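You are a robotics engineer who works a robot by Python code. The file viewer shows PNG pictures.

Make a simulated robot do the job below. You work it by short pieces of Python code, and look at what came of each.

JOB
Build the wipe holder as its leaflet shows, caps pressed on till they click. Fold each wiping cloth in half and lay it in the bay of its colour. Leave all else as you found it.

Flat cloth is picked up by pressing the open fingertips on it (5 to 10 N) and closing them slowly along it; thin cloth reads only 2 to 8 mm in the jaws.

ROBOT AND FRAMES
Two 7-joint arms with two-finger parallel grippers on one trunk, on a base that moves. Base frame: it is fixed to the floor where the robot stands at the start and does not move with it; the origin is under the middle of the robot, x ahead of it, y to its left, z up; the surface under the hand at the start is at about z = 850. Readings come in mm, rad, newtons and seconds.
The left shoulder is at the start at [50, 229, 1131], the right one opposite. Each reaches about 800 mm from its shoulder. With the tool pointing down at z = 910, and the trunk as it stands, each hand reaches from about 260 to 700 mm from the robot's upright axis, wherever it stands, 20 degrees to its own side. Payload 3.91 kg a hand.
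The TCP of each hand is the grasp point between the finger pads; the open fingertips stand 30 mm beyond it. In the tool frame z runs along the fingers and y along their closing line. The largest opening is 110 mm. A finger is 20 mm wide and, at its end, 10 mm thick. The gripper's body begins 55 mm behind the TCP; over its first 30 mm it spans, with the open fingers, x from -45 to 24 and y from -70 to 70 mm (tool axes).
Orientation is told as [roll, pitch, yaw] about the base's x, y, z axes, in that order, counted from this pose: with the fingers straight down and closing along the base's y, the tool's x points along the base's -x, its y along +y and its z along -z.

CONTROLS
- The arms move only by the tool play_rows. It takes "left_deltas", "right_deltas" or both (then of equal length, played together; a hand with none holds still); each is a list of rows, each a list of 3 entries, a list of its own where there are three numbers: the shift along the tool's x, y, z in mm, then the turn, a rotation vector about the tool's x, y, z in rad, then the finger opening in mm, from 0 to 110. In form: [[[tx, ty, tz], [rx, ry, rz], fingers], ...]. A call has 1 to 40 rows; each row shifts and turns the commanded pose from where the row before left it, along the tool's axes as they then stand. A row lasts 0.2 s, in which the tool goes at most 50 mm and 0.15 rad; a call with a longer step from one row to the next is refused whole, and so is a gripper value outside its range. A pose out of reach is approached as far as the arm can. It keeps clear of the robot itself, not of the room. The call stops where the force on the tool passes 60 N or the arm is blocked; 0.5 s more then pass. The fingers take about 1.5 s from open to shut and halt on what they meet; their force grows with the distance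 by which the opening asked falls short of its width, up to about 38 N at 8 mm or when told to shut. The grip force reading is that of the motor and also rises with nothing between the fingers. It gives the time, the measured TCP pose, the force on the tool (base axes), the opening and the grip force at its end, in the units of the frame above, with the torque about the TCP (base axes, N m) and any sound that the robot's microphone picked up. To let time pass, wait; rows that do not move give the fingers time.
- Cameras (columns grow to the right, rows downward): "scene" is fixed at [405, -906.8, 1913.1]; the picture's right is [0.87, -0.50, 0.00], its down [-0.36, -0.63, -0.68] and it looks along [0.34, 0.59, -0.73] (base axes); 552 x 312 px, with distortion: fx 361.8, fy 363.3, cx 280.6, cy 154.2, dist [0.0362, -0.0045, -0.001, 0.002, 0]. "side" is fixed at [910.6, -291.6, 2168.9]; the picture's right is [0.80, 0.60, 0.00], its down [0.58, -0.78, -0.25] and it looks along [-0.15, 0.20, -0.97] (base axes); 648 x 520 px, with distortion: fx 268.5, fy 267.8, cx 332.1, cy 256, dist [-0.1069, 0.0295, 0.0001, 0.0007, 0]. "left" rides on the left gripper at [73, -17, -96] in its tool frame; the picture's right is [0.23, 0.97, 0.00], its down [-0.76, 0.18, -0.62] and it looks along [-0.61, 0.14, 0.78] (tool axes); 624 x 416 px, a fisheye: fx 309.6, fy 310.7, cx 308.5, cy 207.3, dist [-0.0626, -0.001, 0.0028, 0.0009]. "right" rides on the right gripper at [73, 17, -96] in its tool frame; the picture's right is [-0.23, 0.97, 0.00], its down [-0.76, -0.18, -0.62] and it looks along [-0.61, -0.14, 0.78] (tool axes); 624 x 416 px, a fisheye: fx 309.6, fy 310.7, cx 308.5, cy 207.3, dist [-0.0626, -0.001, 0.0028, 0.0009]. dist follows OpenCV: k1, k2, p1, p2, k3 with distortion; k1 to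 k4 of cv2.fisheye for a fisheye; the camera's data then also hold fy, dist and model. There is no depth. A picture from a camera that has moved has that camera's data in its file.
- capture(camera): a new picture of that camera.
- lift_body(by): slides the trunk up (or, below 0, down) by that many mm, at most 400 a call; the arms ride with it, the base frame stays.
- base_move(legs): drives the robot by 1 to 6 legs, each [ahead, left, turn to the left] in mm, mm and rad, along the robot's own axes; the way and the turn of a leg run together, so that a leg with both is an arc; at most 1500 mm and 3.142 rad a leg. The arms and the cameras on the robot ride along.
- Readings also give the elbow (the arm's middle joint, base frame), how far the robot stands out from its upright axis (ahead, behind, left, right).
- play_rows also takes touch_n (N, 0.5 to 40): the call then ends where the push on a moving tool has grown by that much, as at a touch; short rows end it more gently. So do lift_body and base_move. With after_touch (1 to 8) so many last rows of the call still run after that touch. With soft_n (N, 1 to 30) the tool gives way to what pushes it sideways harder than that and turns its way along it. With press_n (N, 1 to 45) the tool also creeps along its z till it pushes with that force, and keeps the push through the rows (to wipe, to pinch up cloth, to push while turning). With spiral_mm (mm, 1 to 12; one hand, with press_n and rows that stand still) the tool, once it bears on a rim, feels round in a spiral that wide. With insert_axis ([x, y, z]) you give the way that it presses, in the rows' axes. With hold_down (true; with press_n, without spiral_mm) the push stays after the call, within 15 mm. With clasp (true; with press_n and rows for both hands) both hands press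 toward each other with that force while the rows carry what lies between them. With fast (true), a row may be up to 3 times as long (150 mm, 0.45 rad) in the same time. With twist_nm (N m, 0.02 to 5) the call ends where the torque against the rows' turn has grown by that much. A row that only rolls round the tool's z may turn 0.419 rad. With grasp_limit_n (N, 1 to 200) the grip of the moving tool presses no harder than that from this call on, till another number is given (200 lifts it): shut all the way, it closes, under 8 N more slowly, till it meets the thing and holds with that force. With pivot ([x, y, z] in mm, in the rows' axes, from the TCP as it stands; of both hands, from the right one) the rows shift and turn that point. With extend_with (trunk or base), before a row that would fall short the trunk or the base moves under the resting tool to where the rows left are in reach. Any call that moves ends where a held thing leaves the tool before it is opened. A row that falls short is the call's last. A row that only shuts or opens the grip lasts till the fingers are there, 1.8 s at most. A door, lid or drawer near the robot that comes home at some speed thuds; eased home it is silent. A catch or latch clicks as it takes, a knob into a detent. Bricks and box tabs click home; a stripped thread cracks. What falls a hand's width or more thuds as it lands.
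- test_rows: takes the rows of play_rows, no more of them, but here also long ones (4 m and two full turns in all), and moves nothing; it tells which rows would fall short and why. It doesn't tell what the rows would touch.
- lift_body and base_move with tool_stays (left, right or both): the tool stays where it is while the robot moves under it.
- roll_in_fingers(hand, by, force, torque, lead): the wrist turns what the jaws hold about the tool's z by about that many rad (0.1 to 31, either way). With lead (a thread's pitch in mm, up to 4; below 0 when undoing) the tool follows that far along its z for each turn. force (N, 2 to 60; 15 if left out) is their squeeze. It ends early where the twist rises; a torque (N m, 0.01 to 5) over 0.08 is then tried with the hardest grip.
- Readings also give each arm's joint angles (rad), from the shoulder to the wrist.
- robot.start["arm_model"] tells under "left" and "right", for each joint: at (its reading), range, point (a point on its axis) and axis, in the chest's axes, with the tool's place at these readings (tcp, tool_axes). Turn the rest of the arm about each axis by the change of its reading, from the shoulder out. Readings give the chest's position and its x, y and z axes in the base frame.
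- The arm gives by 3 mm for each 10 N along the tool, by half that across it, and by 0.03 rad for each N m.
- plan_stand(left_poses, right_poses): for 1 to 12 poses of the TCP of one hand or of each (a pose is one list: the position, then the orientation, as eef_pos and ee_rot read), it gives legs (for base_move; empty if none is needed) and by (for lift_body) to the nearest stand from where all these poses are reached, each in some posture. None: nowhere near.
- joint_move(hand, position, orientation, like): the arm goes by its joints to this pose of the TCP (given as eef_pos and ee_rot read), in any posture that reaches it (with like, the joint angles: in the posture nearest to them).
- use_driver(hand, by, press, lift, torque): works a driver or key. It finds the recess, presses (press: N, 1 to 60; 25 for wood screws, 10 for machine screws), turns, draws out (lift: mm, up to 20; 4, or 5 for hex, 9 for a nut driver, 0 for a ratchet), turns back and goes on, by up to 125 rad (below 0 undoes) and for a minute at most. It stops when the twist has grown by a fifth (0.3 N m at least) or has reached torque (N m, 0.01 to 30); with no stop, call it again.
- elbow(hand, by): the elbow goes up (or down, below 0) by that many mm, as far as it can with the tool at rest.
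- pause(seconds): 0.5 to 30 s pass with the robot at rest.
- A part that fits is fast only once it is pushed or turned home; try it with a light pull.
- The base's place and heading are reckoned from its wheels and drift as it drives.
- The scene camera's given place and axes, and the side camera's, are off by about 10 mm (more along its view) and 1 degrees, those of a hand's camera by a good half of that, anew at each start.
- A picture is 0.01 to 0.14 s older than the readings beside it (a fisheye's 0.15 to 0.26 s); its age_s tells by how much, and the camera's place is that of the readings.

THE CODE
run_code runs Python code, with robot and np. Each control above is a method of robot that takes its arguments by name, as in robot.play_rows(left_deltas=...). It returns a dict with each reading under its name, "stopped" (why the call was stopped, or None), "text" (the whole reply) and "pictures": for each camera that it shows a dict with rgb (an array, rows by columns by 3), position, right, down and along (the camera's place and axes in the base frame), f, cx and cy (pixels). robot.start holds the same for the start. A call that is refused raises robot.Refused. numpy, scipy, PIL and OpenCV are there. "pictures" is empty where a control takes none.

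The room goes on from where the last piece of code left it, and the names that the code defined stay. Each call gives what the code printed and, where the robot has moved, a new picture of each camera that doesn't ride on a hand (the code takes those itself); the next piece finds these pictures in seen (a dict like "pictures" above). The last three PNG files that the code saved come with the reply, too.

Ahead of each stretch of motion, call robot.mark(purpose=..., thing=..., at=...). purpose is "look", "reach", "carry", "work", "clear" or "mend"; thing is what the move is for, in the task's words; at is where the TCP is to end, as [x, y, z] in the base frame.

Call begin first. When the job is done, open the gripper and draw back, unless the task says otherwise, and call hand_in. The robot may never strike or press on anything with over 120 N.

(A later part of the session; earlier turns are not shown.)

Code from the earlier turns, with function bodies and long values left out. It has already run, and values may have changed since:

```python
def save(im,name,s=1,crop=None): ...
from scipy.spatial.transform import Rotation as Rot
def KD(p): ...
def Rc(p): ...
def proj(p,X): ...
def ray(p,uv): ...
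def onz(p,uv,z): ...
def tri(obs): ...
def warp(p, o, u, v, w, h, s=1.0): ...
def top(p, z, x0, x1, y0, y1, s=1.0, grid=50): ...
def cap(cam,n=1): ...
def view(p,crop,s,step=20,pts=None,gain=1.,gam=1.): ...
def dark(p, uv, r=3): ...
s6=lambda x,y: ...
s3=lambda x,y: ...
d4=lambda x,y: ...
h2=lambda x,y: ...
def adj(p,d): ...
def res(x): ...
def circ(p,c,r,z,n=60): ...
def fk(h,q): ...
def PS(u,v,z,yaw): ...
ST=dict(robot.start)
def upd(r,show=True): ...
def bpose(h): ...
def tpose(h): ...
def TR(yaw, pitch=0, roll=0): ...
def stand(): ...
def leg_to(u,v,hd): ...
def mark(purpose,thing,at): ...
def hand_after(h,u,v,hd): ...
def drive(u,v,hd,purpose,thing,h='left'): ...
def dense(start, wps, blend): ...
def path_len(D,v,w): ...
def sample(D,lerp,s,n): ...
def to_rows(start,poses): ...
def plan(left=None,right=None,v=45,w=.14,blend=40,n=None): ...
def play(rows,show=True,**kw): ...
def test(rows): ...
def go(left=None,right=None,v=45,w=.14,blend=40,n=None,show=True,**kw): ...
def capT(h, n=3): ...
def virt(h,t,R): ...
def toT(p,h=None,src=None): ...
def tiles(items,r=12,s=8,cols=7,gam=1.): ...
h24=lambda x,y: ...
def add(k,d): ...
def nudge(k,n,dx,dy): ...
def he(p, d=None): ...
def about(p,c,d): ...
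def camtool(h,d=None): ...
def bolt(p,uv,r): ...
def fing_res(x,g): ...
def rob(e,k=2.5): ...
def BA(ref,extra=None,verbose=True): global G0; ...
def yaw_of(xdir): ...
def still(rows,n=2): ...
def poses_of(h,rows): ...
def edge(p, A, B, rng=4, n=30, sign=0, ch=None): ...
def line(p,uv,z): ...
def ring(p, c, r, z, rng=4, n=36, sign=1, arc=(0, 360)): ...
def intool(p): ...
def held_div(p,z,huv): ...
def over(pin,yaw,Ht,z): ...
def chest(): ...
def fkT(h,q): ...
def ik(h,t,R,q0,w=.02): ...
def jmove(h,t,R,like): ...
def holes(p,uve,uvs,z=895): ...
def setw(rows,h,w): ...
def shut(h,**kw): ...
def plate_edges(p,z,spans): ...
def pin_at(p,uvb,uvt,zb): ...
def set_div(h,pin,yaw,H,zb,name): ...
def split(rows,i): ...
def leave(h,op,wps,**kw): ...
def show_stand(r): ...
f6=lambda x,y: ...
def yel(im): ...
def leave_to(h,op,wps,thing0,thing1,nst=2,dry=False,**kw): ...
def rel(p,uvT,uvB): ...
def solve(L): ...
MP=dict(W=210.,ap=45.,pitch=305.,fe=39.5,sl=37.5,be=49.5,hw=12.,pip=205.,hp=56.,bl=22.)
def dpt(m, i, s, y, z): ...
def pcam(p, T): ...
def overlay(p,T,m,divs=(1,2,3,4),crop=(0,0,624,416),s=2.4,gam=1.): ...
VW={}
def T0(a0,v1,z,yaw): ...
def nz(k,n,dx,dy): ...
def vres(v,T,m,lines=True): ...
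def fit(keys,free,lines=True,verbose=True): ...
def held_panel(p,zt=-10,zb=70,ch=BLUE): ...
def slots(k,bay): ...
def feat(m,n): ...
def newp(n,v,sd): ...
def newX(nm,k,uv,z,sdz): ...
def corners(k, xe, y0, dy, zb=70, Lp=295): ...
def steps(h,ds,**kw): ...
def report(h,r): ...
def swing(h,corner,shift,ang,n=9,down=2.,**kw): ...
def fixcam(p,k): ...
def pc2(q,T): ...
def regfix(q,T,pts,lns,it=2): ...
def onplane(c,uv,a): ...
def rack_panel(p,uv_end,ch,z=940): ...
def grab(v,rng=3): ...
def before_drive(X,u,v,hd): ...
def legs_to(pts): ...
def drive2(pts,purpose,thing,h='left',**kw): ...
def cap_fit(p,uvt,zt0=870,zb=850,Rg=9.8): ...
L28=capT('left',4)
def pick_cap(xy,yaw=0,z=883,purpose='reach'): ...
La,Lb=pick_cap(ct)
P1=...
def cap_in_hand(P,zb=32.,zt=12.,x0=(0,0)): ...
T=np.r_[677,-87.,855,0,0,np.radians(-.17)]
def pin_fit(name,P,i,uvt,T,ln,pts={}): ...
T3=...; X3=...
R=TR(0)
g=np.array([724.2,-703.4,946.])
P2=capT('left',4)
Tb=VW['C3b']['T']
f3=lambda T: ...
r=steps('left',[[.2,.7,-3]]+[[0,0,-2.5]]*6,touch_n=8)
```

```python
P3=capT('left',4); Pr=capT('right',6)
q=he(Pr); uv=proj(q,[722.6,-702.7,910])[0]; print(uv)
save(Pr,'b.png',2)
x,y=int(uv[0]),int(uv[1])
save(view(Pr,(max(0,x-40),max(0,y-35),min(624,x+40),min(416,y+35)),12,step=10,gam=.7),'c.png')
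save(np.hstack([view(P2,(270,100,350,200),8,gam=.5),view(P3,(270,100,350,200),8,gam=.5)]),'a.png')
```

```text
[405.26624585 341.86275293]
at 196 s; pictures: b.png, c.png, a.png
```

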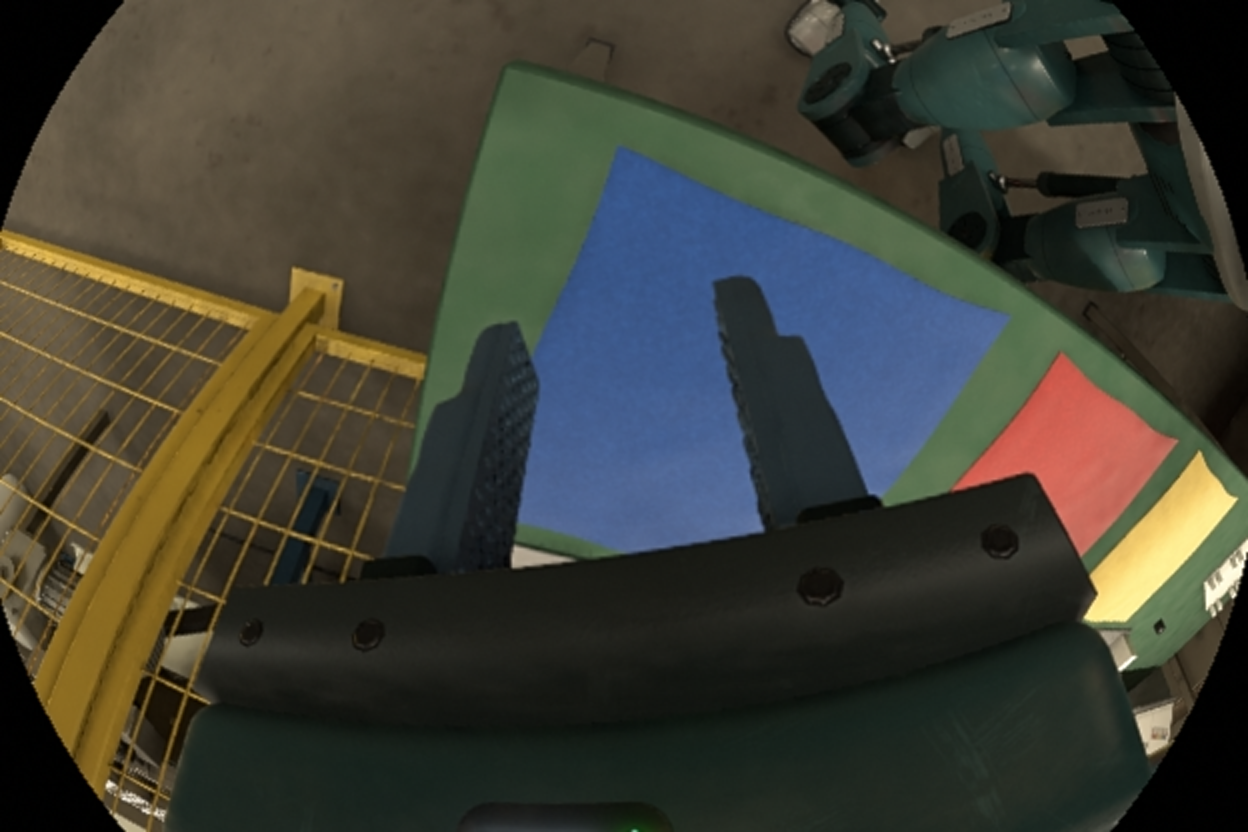

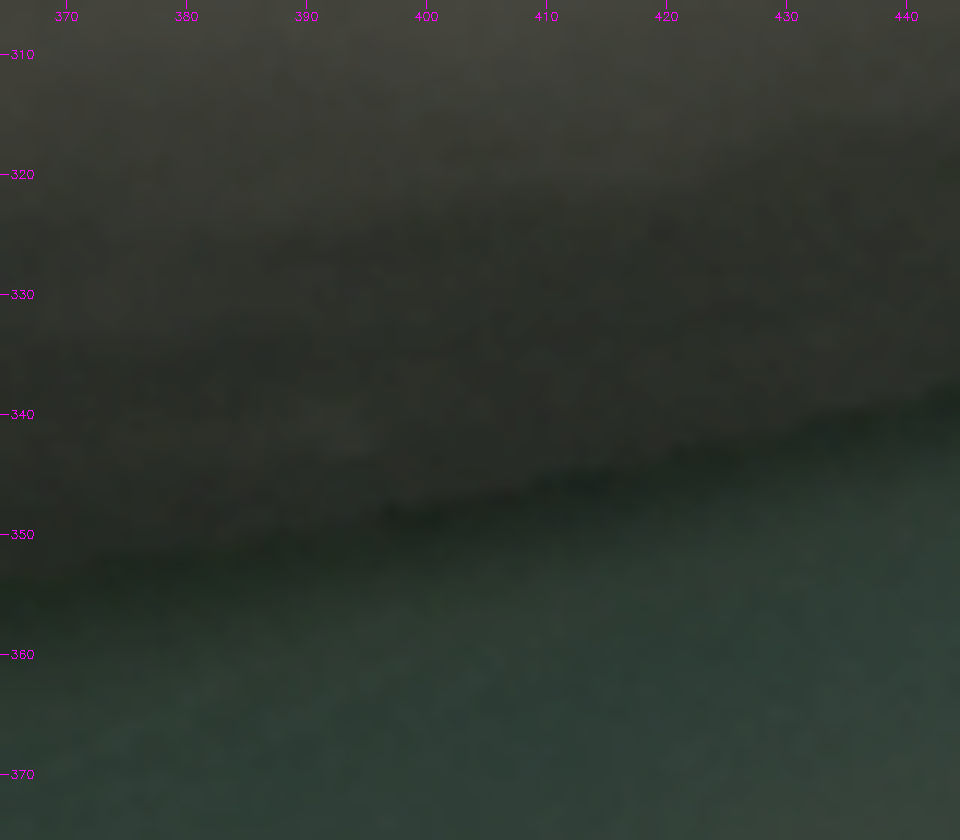

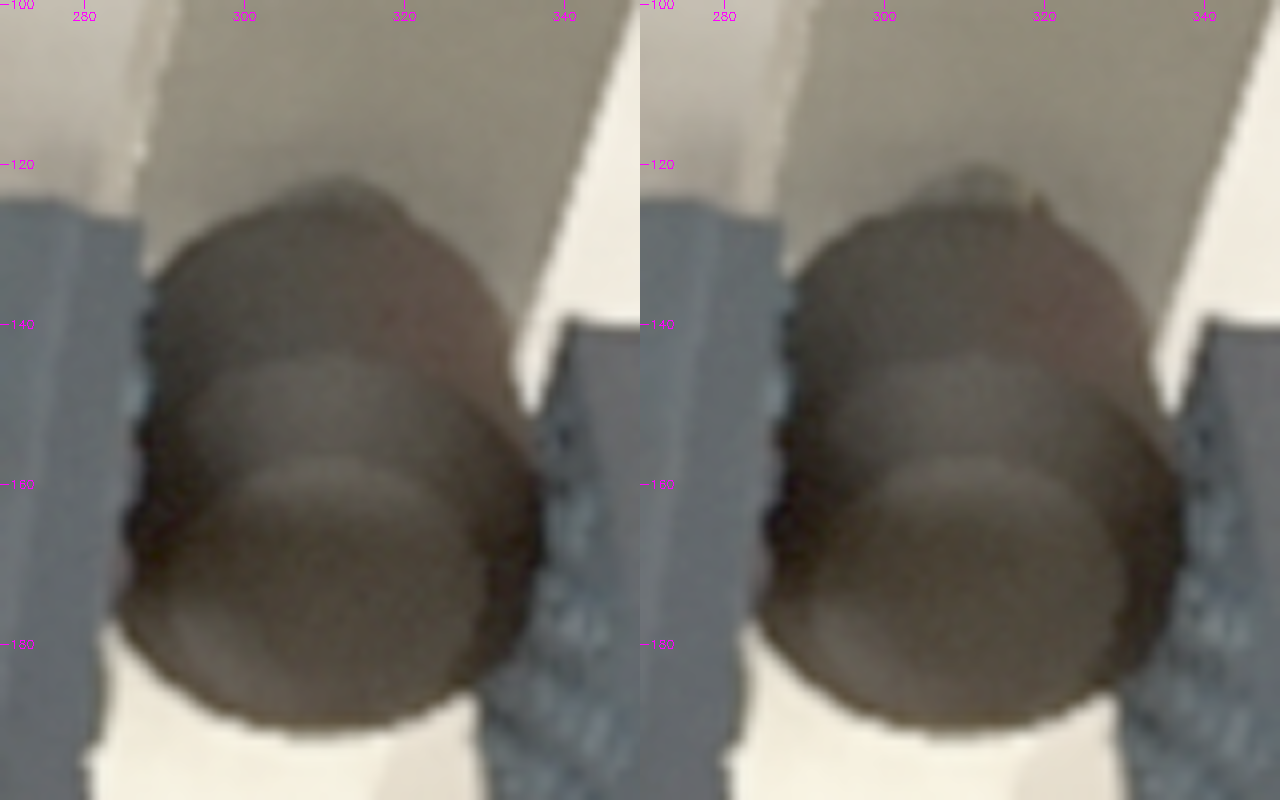

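```python
VW['C3c']=dict(p=P3,T=Tb.copy(),pts={},ln=VW['C3b']['ln'],ed={})
for rng in(4,2.5): grab(VW['C3c'],rng); fit(['C3c'],[],verbose=rng<3)
print(f3(VW['C3c']['T']),f3(Tb)); print(cap_in_hand(P3),cap_in_hand(P2))
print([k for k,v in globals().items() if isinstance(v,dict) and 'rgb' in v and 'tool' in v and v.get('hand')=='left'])
for k in('La','Lb'): print(k,globals()[k]['tool'][0],globals()[k]['w'])
ct=intool(P1)
F=[(10,s*9.65,30) for s in(-1,1)]+[(10,s*19.65,30) for s in(-1,1)]
save(view(P1,(245,105,375,200),10,gam=.55,pts=proj(ct,F)),'a.png')
```

```text
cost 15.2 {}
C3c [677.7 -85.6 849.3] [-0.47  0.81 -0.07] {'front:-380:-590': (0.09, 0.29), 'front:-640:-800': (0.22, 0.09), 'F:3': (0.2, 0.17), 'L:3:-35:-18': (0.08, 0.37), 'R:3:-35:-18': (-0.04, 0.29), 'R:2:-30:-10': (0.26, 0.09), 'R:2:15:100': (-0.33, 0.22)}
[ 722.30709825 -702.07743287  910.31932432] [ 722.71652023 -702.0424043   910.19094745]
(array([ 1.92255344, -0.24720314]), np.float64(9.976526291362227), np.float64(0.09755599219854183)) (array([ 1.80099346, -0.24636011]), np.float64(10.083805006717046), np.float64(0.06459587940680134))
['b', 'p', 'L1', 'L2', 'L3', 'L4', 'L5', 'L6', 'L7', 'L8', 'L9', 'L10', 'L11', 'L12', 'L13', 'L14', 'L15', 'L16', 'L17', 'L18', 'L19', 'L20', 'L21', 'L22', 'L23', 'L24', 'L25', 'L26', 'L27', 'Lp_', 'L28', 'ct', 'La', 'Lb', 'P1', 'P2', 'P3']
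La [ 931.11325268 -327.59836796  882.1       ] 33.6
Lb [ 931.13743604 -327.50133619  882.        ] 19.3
at 196 s; pictures: a.png
```

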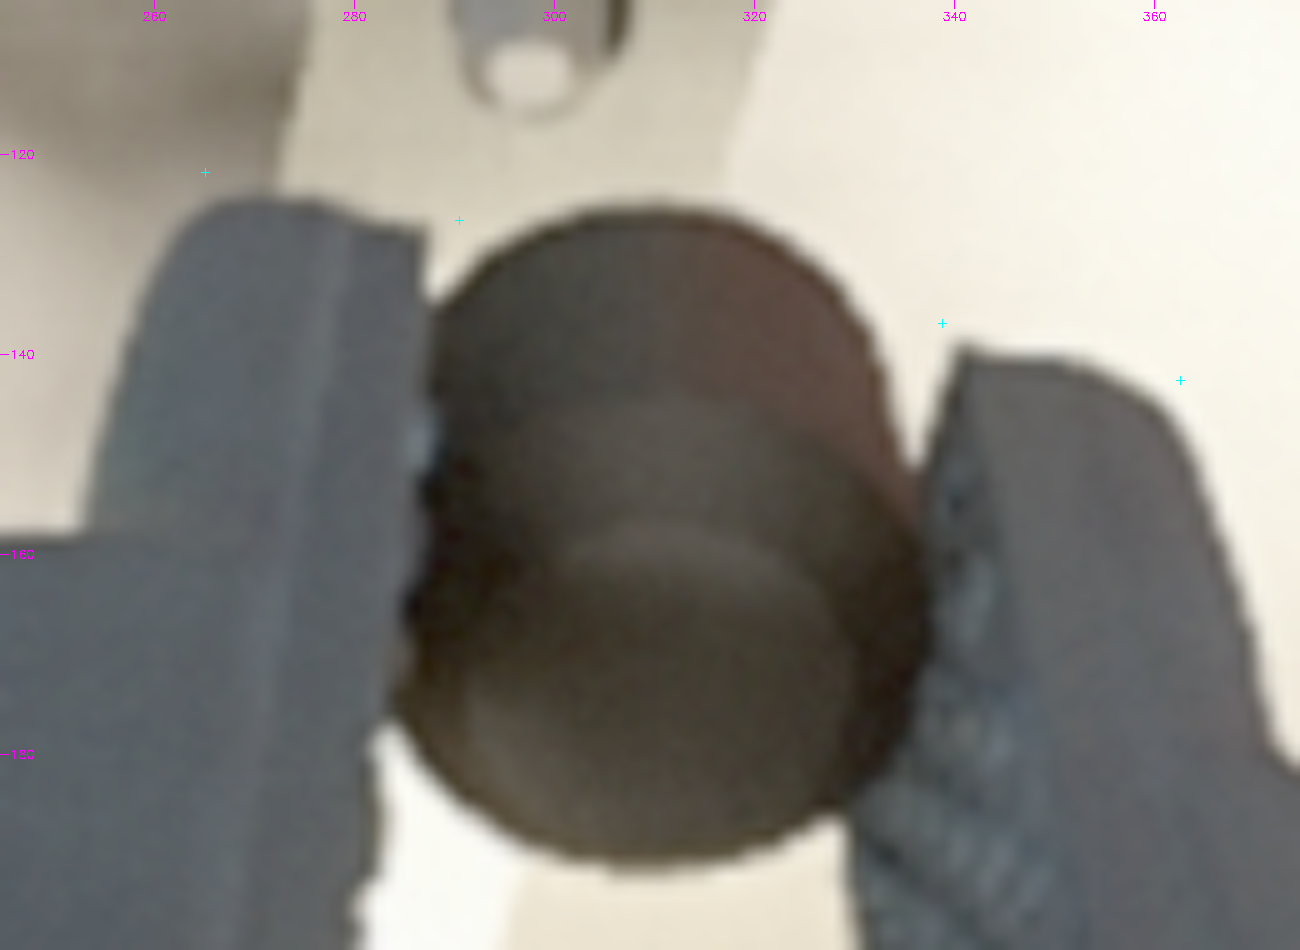

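```python
print(L28['tool'][0], he(L28)['position'], he(La)['position'])
def base_ring(P,c,z=850,r=10):
    q=he(P); dv=np.array(c)-q['position'][:2]; a0=np.degrees(np.arctan2(-dv[1],-dv[0]))
    return ring(q,np.array(c,float),r,z,4,sign=1,arc=(a0-75,a0+75))
for nm,P in(('L28',L28),('La',La)):
    o=[]
    for c in((931,-327.5),(931.7,-271.3)):
        a=base_ring(P,c); a=base_ring(P,a[0],r=a[1]); o.append(a); print(nm,a)
    print(np.linalg.norm(o[0][0]-o[1][0]))
save(L28,'a.png',2); save(view(La,(230,90,480,230),5,gam=.6),'b.png')
```

```text
[ 922.74195031 -322.31714682  988.        ] [ 865.49450143 -339.05557998 1067.61367305] [ 872.51876435 -342.52182023  961.45267987]
L28 (array([ 930.49487645, -327.28588913]), np.float64(10.228609987770445), np.float64(0.008802054509108537))
L28 (array([ 931.93239214, -271.29418625]), np.float64(10.220839063962362), np.float64(0.07438684874391654))
56.01015302642932
La (array([ 929.7224826 , -327.56011047]), np.float64(10.146756098916539), np.float64(0.04793808256790211))
La (array([ 931.22356882, -272.42802959]), np.float64(10.083752360285017), np.float64(0.04670008289563565))
55.15251219925802
at 196 s; pictures: a.png, b.png
```

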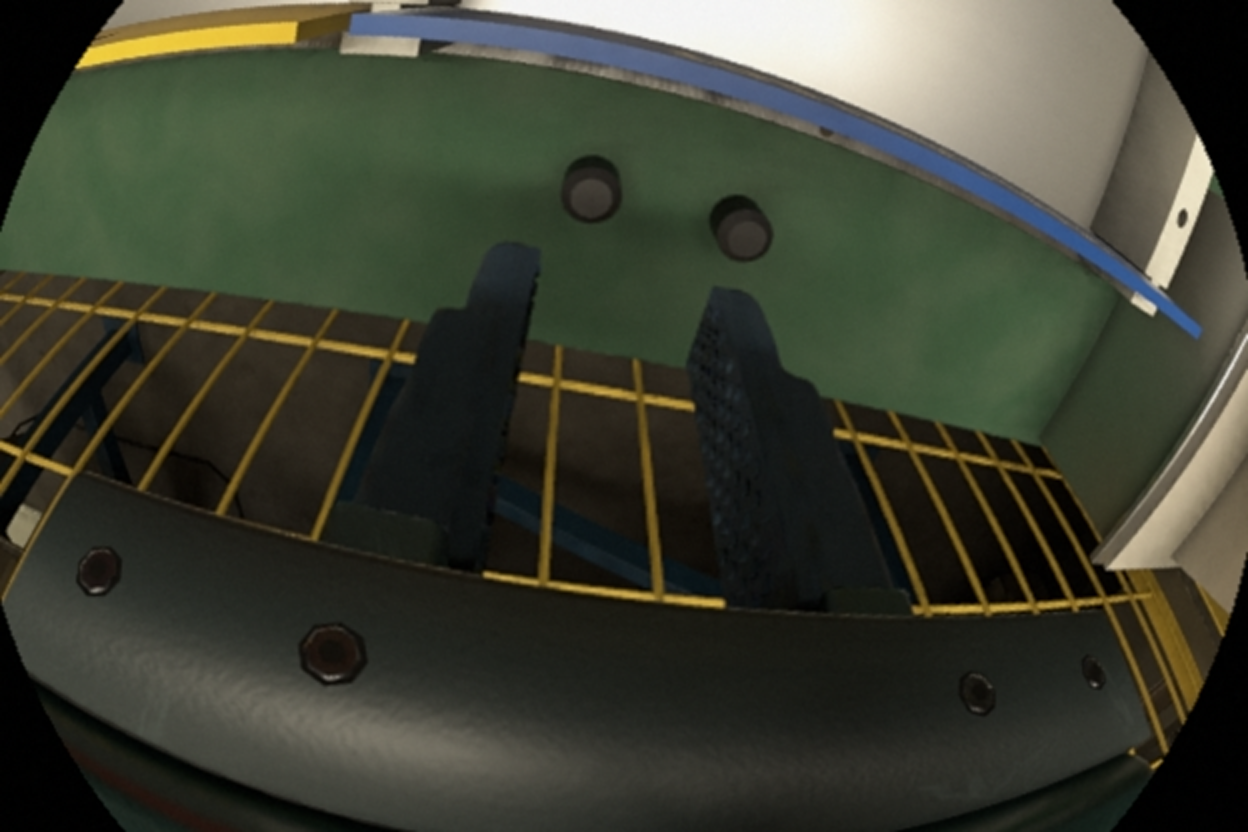

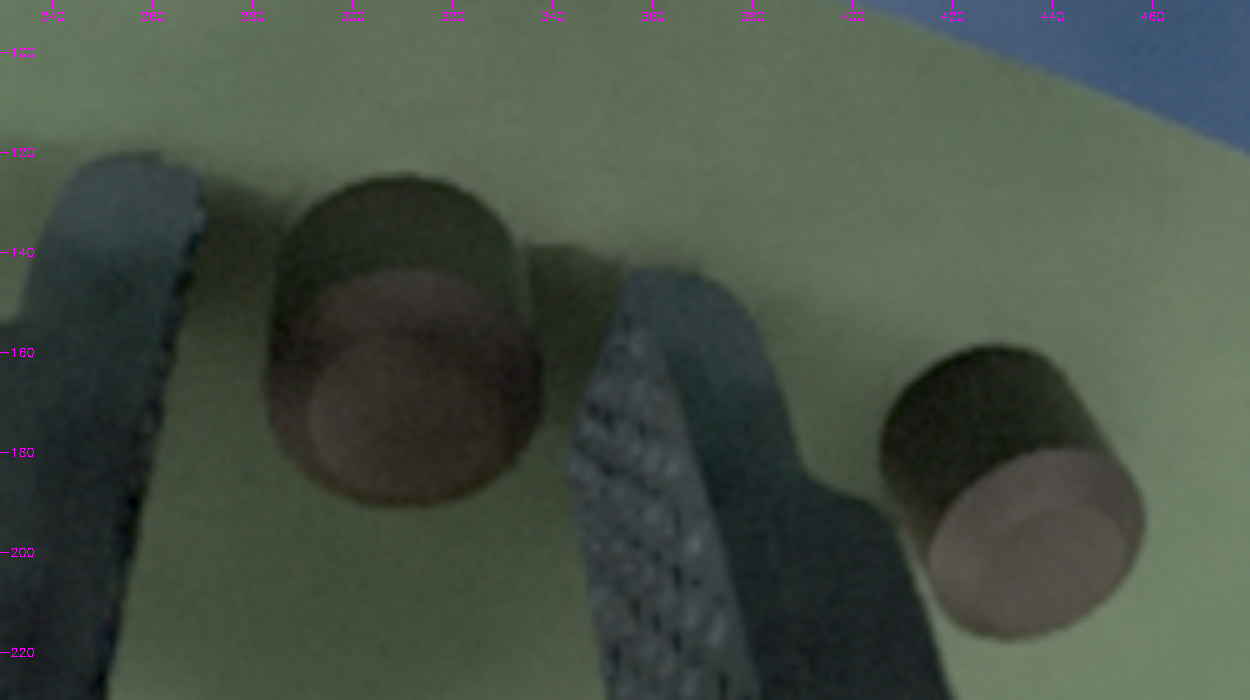

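```python
mark('work','cap',[722.7,-702.7,935])
r=steps('left',[[-1.0,.3,.8],[-.8,.3,0],[0,0,-1.5]]+[[0,0,-2]]*6,touch_n=8)
P4=capT('left',4); save(np.hstack([view(P3,(270,100,350,200),8,gam=.5),view(P4,(270,100,350,200),8,gam=.5)]),'a.png')
```

```text
None [ 722.1 -702.8  936.1] [-0.11 -0.11 -0.07] F [-1.2 -1.9  6.6] T [-0.01  0.05  0.  ] 19.3 []
at 198 s; pictures: scene, side, a.png
```

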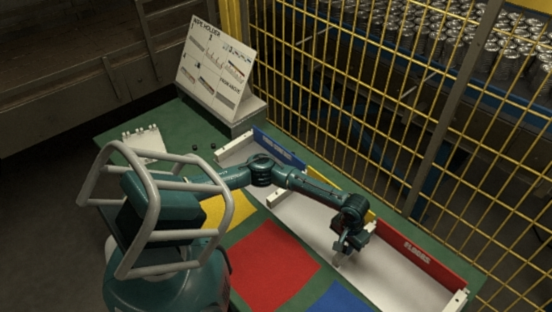

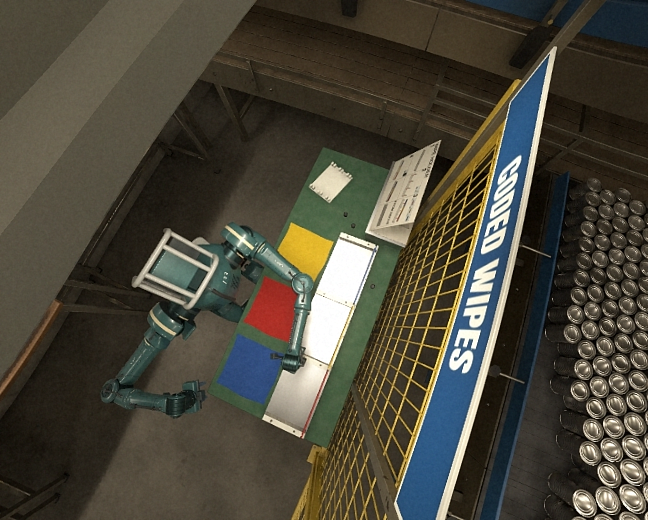

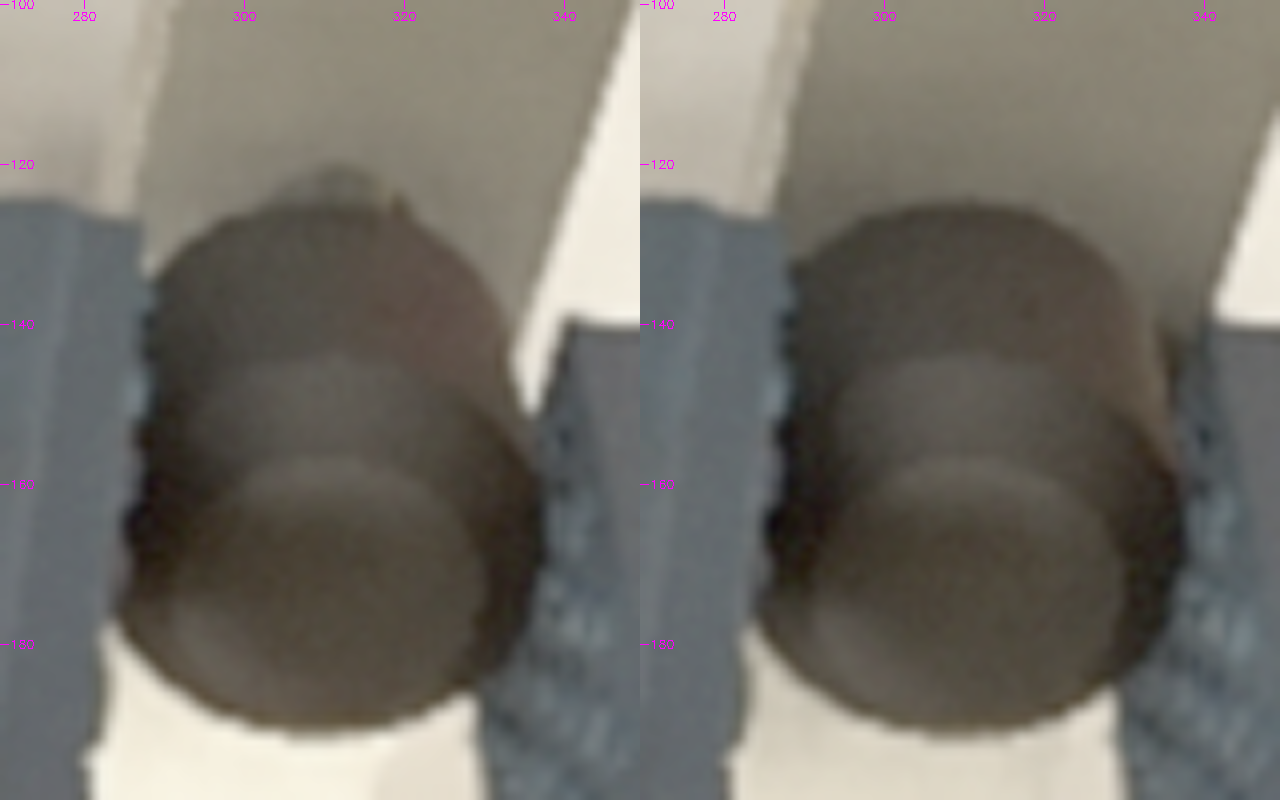

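```python
mark('work','cap',[722,-703.2,934])
r=steps('left',[[-.2,-.4,0]]+[[0,0,0]]*4,press_n=25); print(r['text'])
P5=capT('left',4); save(np.hstack([view(P4,(270,100,350,200),8,gam=.5),view(P5,(270,100,350,200),8,gam=.5)]),'a.png')
```

```text
None [ 721.6 -703.4  934.8] [-0.4  -0.34 -0.07] F [-2.1  0.2 25. ] T [0.05 0.11 0.02] 19.3 ['heard: snap']
time: 199.6
left_eef_pos: [870.3, -508.0, 934.8]
left_ee_rot: [-0.007, -0.006, 0.243]
left_contact_force: [-2.1, -0.3, 25.0]
left_mean force: [-1.72, -0.83, 21.95]
left_wrist_torque: [0.02, 0.12, 0.02]
left_width: 19.3
left_gripper_force: 37.7
left_joint angles: [1.457, 0.054, -1.415, 1.157, 1.405, -1.655, 1.367]
left_elbow: [724.0, -246.0, 1100.0]
right_eef_pos: [646.0, -840.6, 1030.2]
right_ee_rot: [0.005, 0.003, 0.805]
right_contact_force: [-0.3, -0.3, 0.1]
right_mean force: [-0.42, -0.18, 0.27]
right_wrist_torque: [0.04, -0.05, 0.01]
right_width: 45.5
right_gripper_force: 0.0
right_joint angles: [1.616, 1.566, -1.286, 2.222, 1.782, -1.838, -0.157]
right_elbow: [406.9, -999.0, 1138.1]
left joints allow a turn about the tool's z of: [4.363, -1.571]
trunk travel left (down, up): [-352.0, 151.0]
robot x, y, heading: [357.3, -458.9, -0.038]
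stands out: [560.0, 300.0, 300.0, 600.0]
chest position: [354.9, -457.4, 1131.9]
chest axes: [[0.9993, -0.0381, 0.0024], [0.0381, 0.9993, -0.0001], [-0.0023, 0.0002, 1.0]]
heard: snap
stops so far: 2
at 200 s; pictures: scene, side, a.png
```

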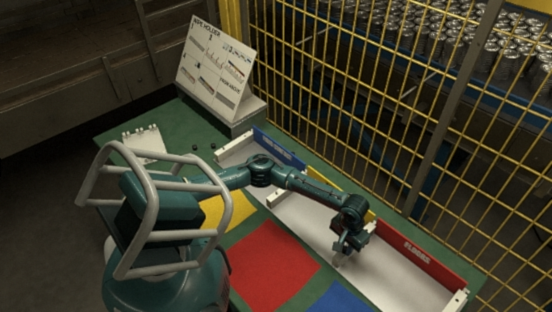

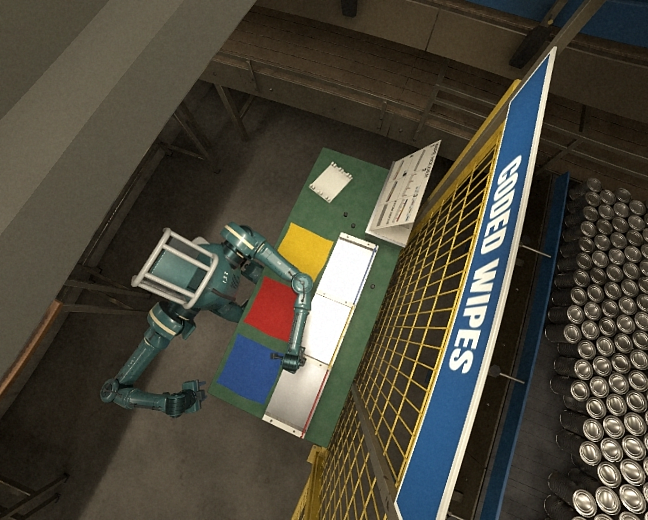

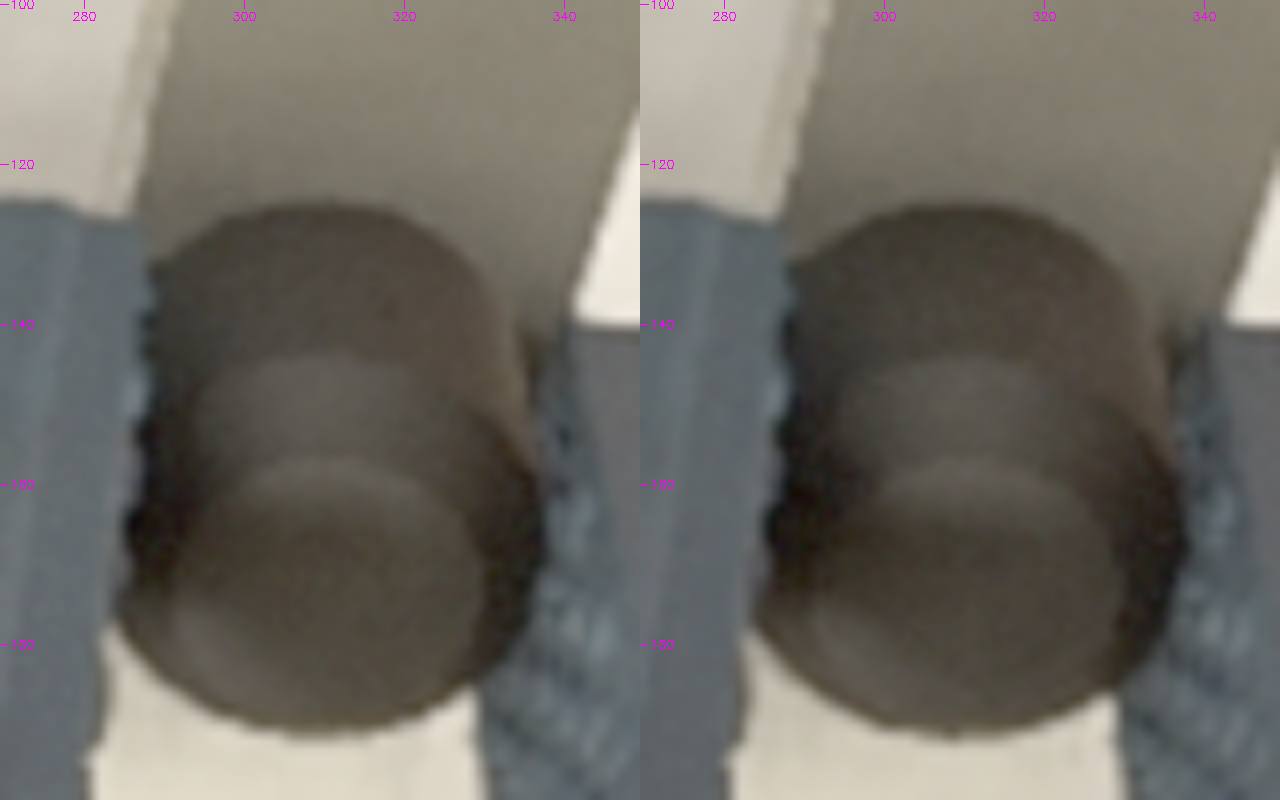

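```python
mark('work','cap',[721.8,-703.4,936])
r=steps('left',[[.2,0,1.3],[0,0,0],[0,0,0]]); print(ST['left_mean force'])
```

```text
None [ 721.6 -703.3  934.8] [-0.4  -0.34 -0.07] F [-2.3 -0.1 22.4] T [0.03 0.13 0.02] 19.3 []
[-1.92, -1.03, 21.86]
at 200 s; pictures: scene, side
```

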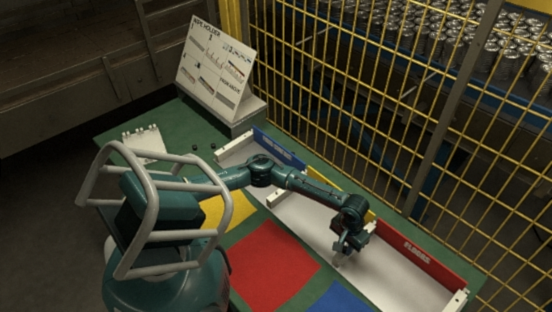

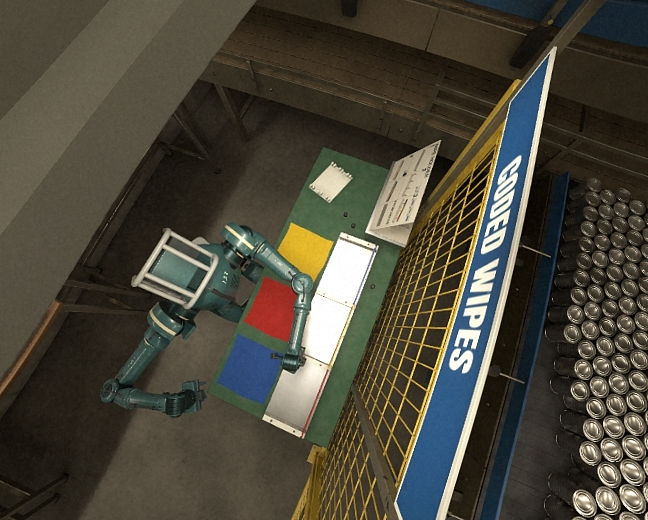

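```python
r=steps('left',[[0,0,4],[0,0,4],[0,0,2],[0,0,0],[0,0,0]]); print(ST['left_mean force'])
```

```text
None [ 721.7 -703.3  934.8] [-0.29 -0.11 -0.19] F [-2.5 -2.6  3.4] T [-0.14  0.02  0.02] 19.3 []
[-1.69, -2.9, 3.59]
at 201 s; pictures: scene, side
```

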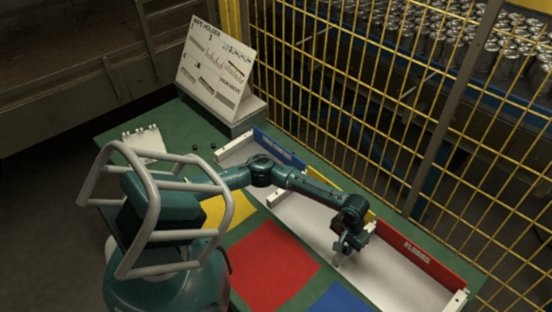

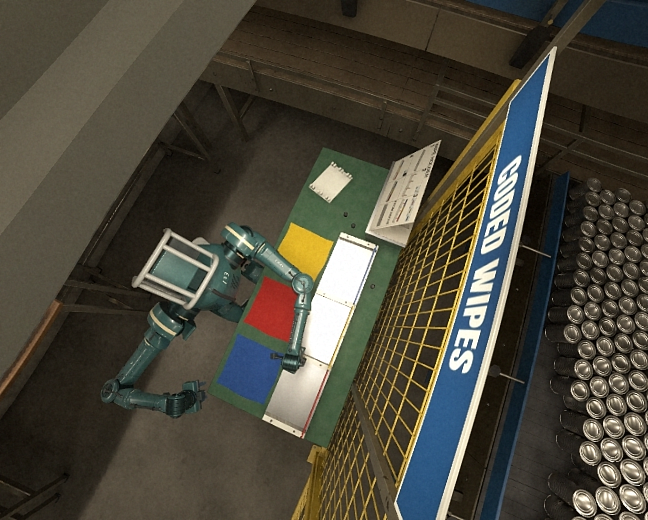

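```python
r=steps('left',[[-.4,-.4,2],[-.2,-.2,1.8],[0,0,0],[0,0,0]]); print(ST['left_mean force'])
```

```text
None [ 721.8 -703.4  934.8] [-0.29  0.   -0.01] F [-1.9 -2.2 -3.8] T [-0.2  -0.    0.02] 19.3 []
[-1.2, -2.5, -3.88]
at 202 s; pictures: scene, side
```

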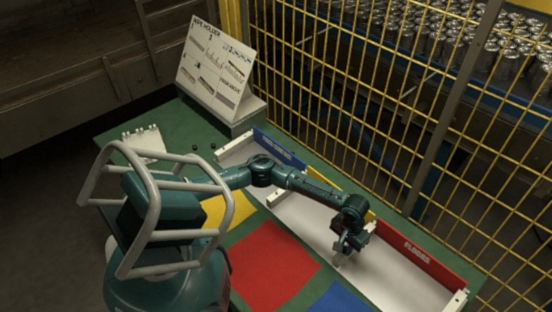

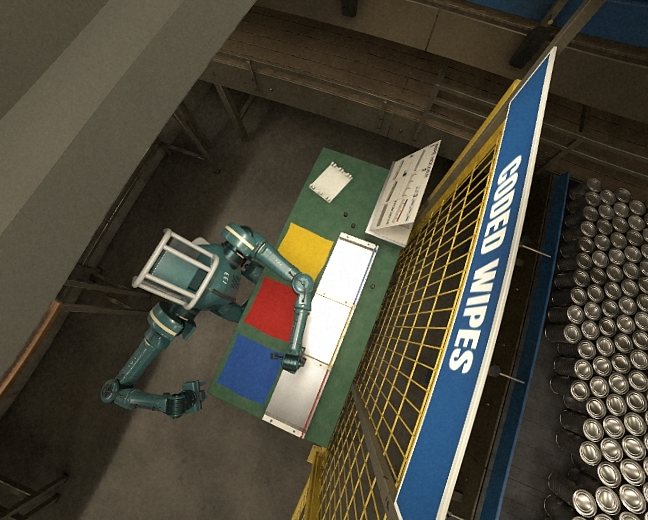

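```python
def open_(h,w,thing):
    mark('clear',thing,tpose(h)[0]); return play({h+'_deltas':[[[0,0,0],[0,0,0],w]]},show=False)
g=np.array([933,-270.4,880.]); R=TR(0)
def path_c3():
    p0,_=tpose('left')
    return plan(left=[(p0+[0,0,55],R),(np.array([830,-480,1000.]),R),(np.r_[g[:2],995],R),(g+[0,0,30],R)],v=45,blend=25)
t=test(path_c3())
if 'every row is in reach' in t['text']:
    r=open_('left',34,'cap'); report('left',r)
    Pc3=capT('left',3)
    mark('reach','cap',g); r=play(still(path_c3(),2),show=False); report('left',r)
    Q1=capT('left',4); print(base_ring(Q1,g[:2],846.4,10.4))
    save(Q1,'a.png',2); save(view(Pc3,(250,90,370,210),8,gam=.6),'b.png')
```

```text
test 15 rows: every row is in reach
None [ 721.9 -703.2  934.9] [-0.4  -0.11 -0.01] F [ 0.2 -0.4  0.2] T [0.04 0.02 0.01] 34.5 []
None [ 933.1 -269.5  916.3] [ 0.57  0.   -0.13] F [ 0.  -0.3  0. ] T [0.03 0.   0.  ] 34.5 []
(array([ 933.76437408, -270.42322209]), np.float64(10.41534895820571), np.float64(0.04459044126791589))
at 207 s; pictures: scene, side, a.png, b.png
```

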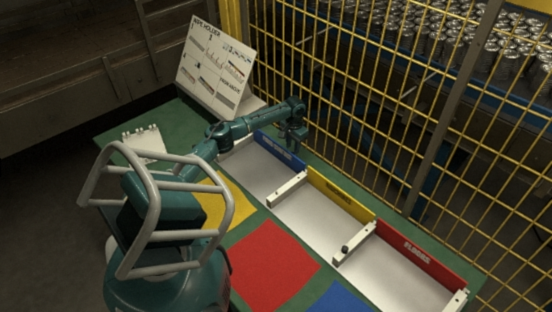

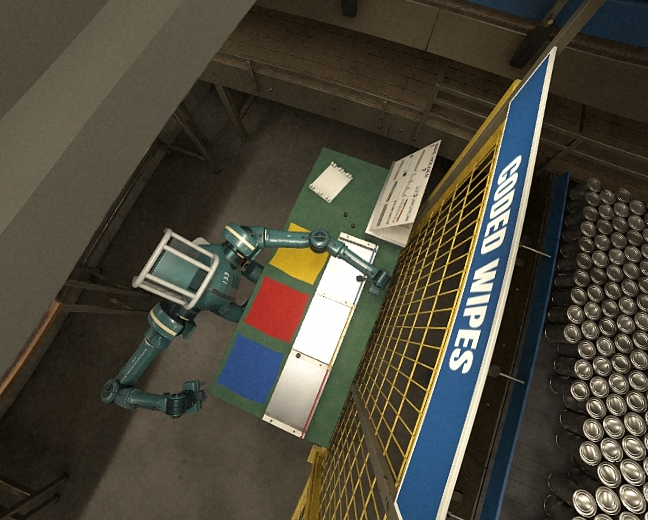

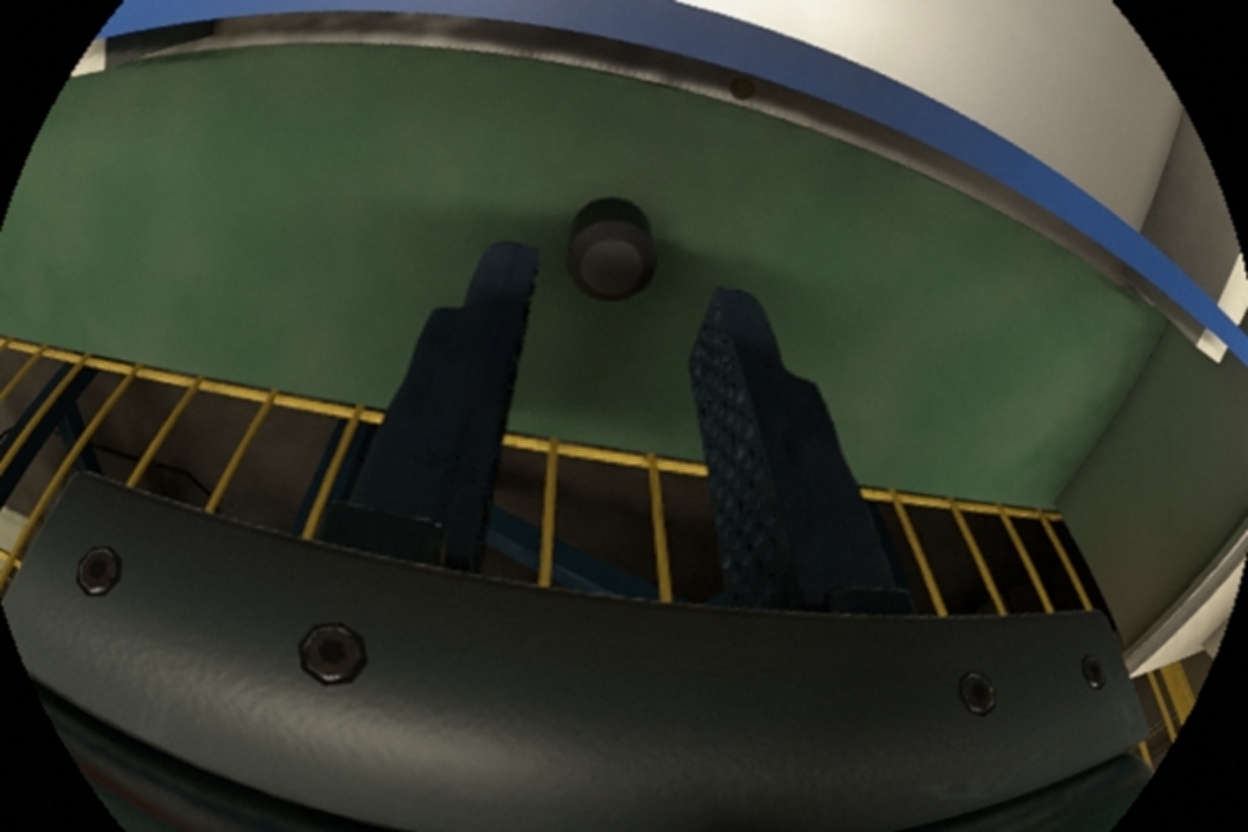

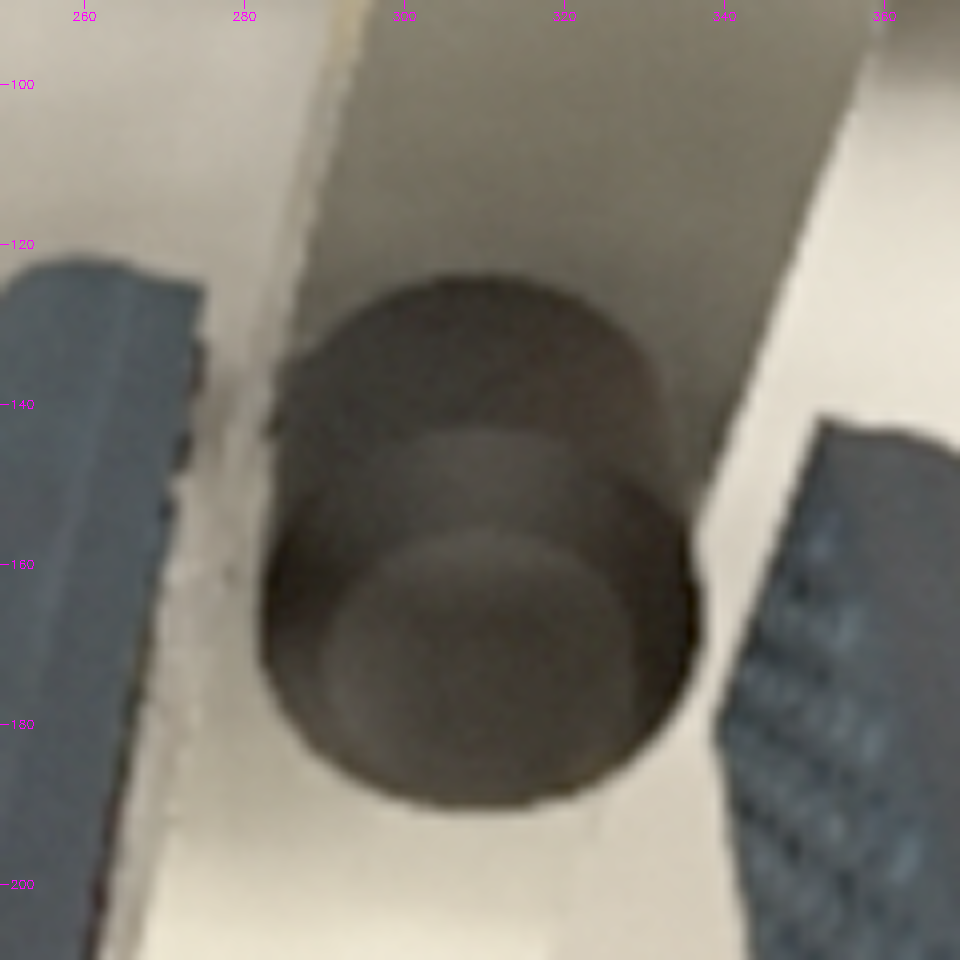

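```python
print(Q1['tool'][0], ST['chest position'], ST['left_joint angles'], r['text'].split('\n')[-4:])
g=np.array([933.7,-270.4,881.]); R=TR(0)
rows=plan(left=[(g+[0,0,8],R),(g,R)],v=14,blend=6); print(rows)
mark('reach','cap',g); r=play(still(rows,1),show=False,touch_n=6) if False else play(still(rows,1),show=False); report('left',r)
Q2=capT('left',3); print(Q2['tool'][0],base_ring(Q2,g[:2],846.4,10.4)); save(Q2,'a.png',2)
```

```text
[ 933.13274209 -269.46110226  916.3       ] [357.0, -457.7, 1130.3] [1.44, 0.698, -1.319, 0.679, 1.368, -1.599, 0.246] ['stands out: [640.0, 300.0, 510.0, 600.0]', 'chest position: [357.0, -457.7, 1130.3]', 'chest axes: [[0.9993, -0.0381, 0.0], [0.0381, 0.9993, 0.0], [0.0, 0.0, 1.0]]', 'stops so far: 2']
{'left_deltas': [[[-0.24535384558968054, -0.5216550120636337, 11.75945327091719], [0.004309185633942296, 4.858900411114051e-06, -0.0009717719840419492], 34.0], [[-0.24174716508760488, -0.4659658364430093, 11.761856336293745], [0.004253220638470763, 4.795796065512614e-06, -0.0009591512200957658], 34.0], [[-0.08157585045555293, -0.15187115225544473, 11.77139525995587], [0.0014375894895430454, 1.6209801004473027e-06, -0.000324193318451457], 34.0]]}
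None [ 933.5 -270.3  881.6] [-0.11  0.   -0.01] F [-0.  -0.1  0. ] T [0. 0. 0.] 34.5 []
[ 933.54564918 -270.28542486  881.6       ] (array([ 934.37156948, -270.00580923]), np.float64(10.631981391134758), np.float64(0.0831064246534785))
at 208 s; pictures: scene, side, a.png
```

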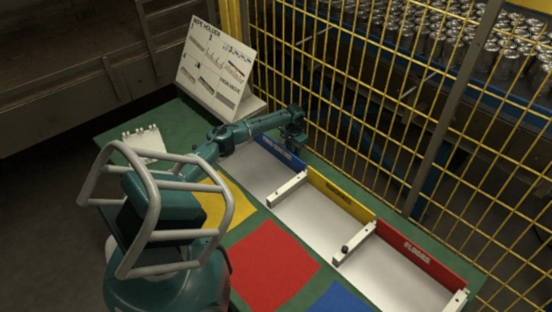

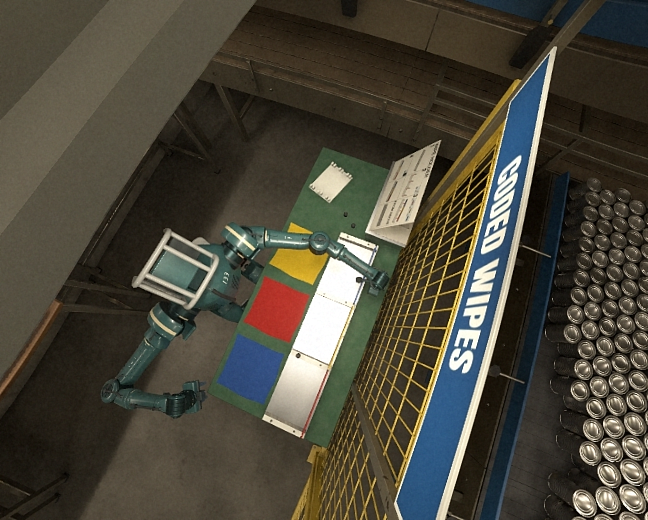

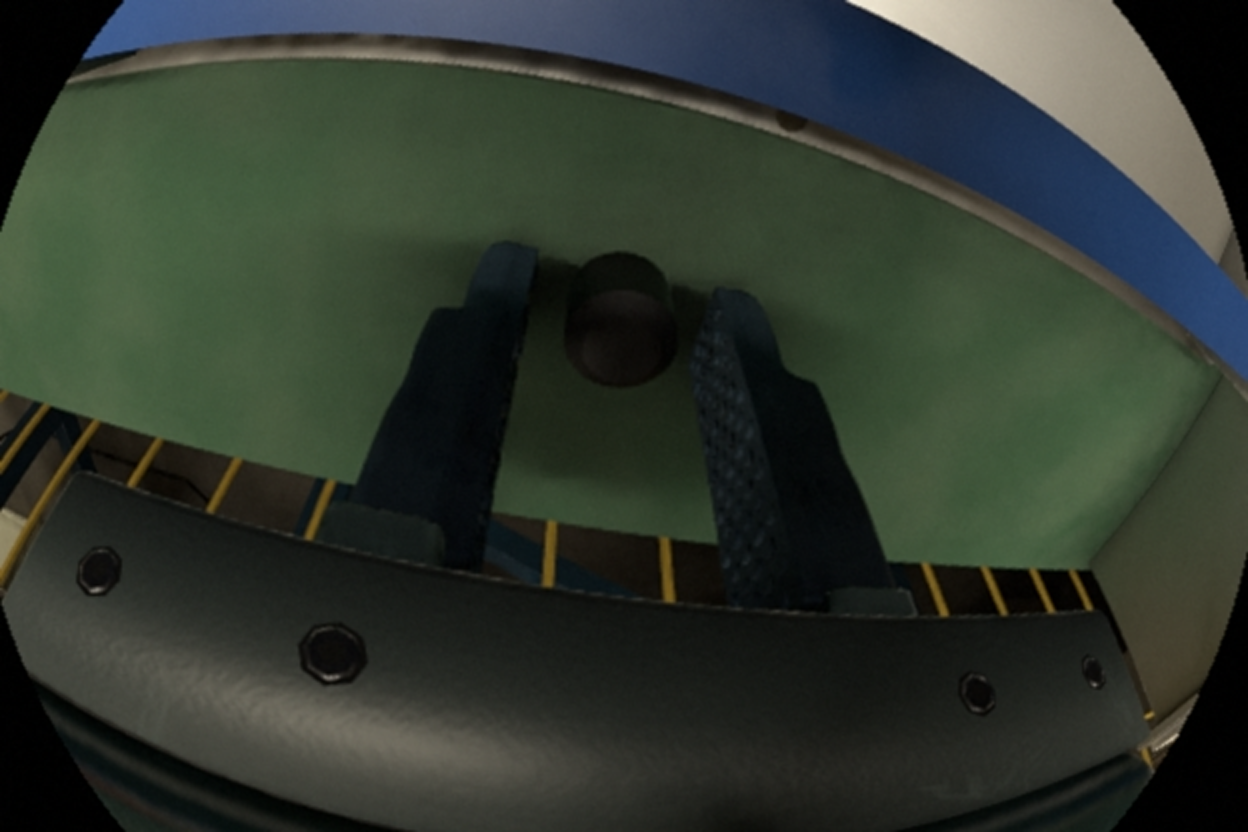

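```python
mark('reach','cap',g); r=shut('left',show=False); report('left',r); print(ST['left_gripper_force'])
if 17<ST['left_width']<22:
    p0,R0=tpose('left'); R=TR(0); g=np.array([724,-395,982.])
    rows=plan(left=[(p0+[0,0,112],R),(np.array([800,-350,1000.]),R),(g+[0,0,6],R),(g,R)],v=42,blend=22)
    t=test(rows)
    if 'every row is in reach' in t['text']:
        mark('carry','cap',g); r=play(still(rows,2),show=False); report('left',r)
        P1=capT('left',4); save(view(P1,(240,70,380,210),7,gam=.7),'a.png'); save(P1,'b.png',2)
```

```text
None [ 933.7 -270.2  881.6] [-0.11  0.   -0.01] F [-0.2 -0.3  0.3] T [-0.01 -0.03  0.  ] 19.6 []
38.3
test 10 rows: every row is in reach
None [ 724.4 -395.7  981.3] [0.11 0.   0.04] F [ 0.1 -0.4 -0.1] T [0.04 0.01 0.  ] 19.6 []
at 211 s; pictures: scene, side, a.png, b.png
```

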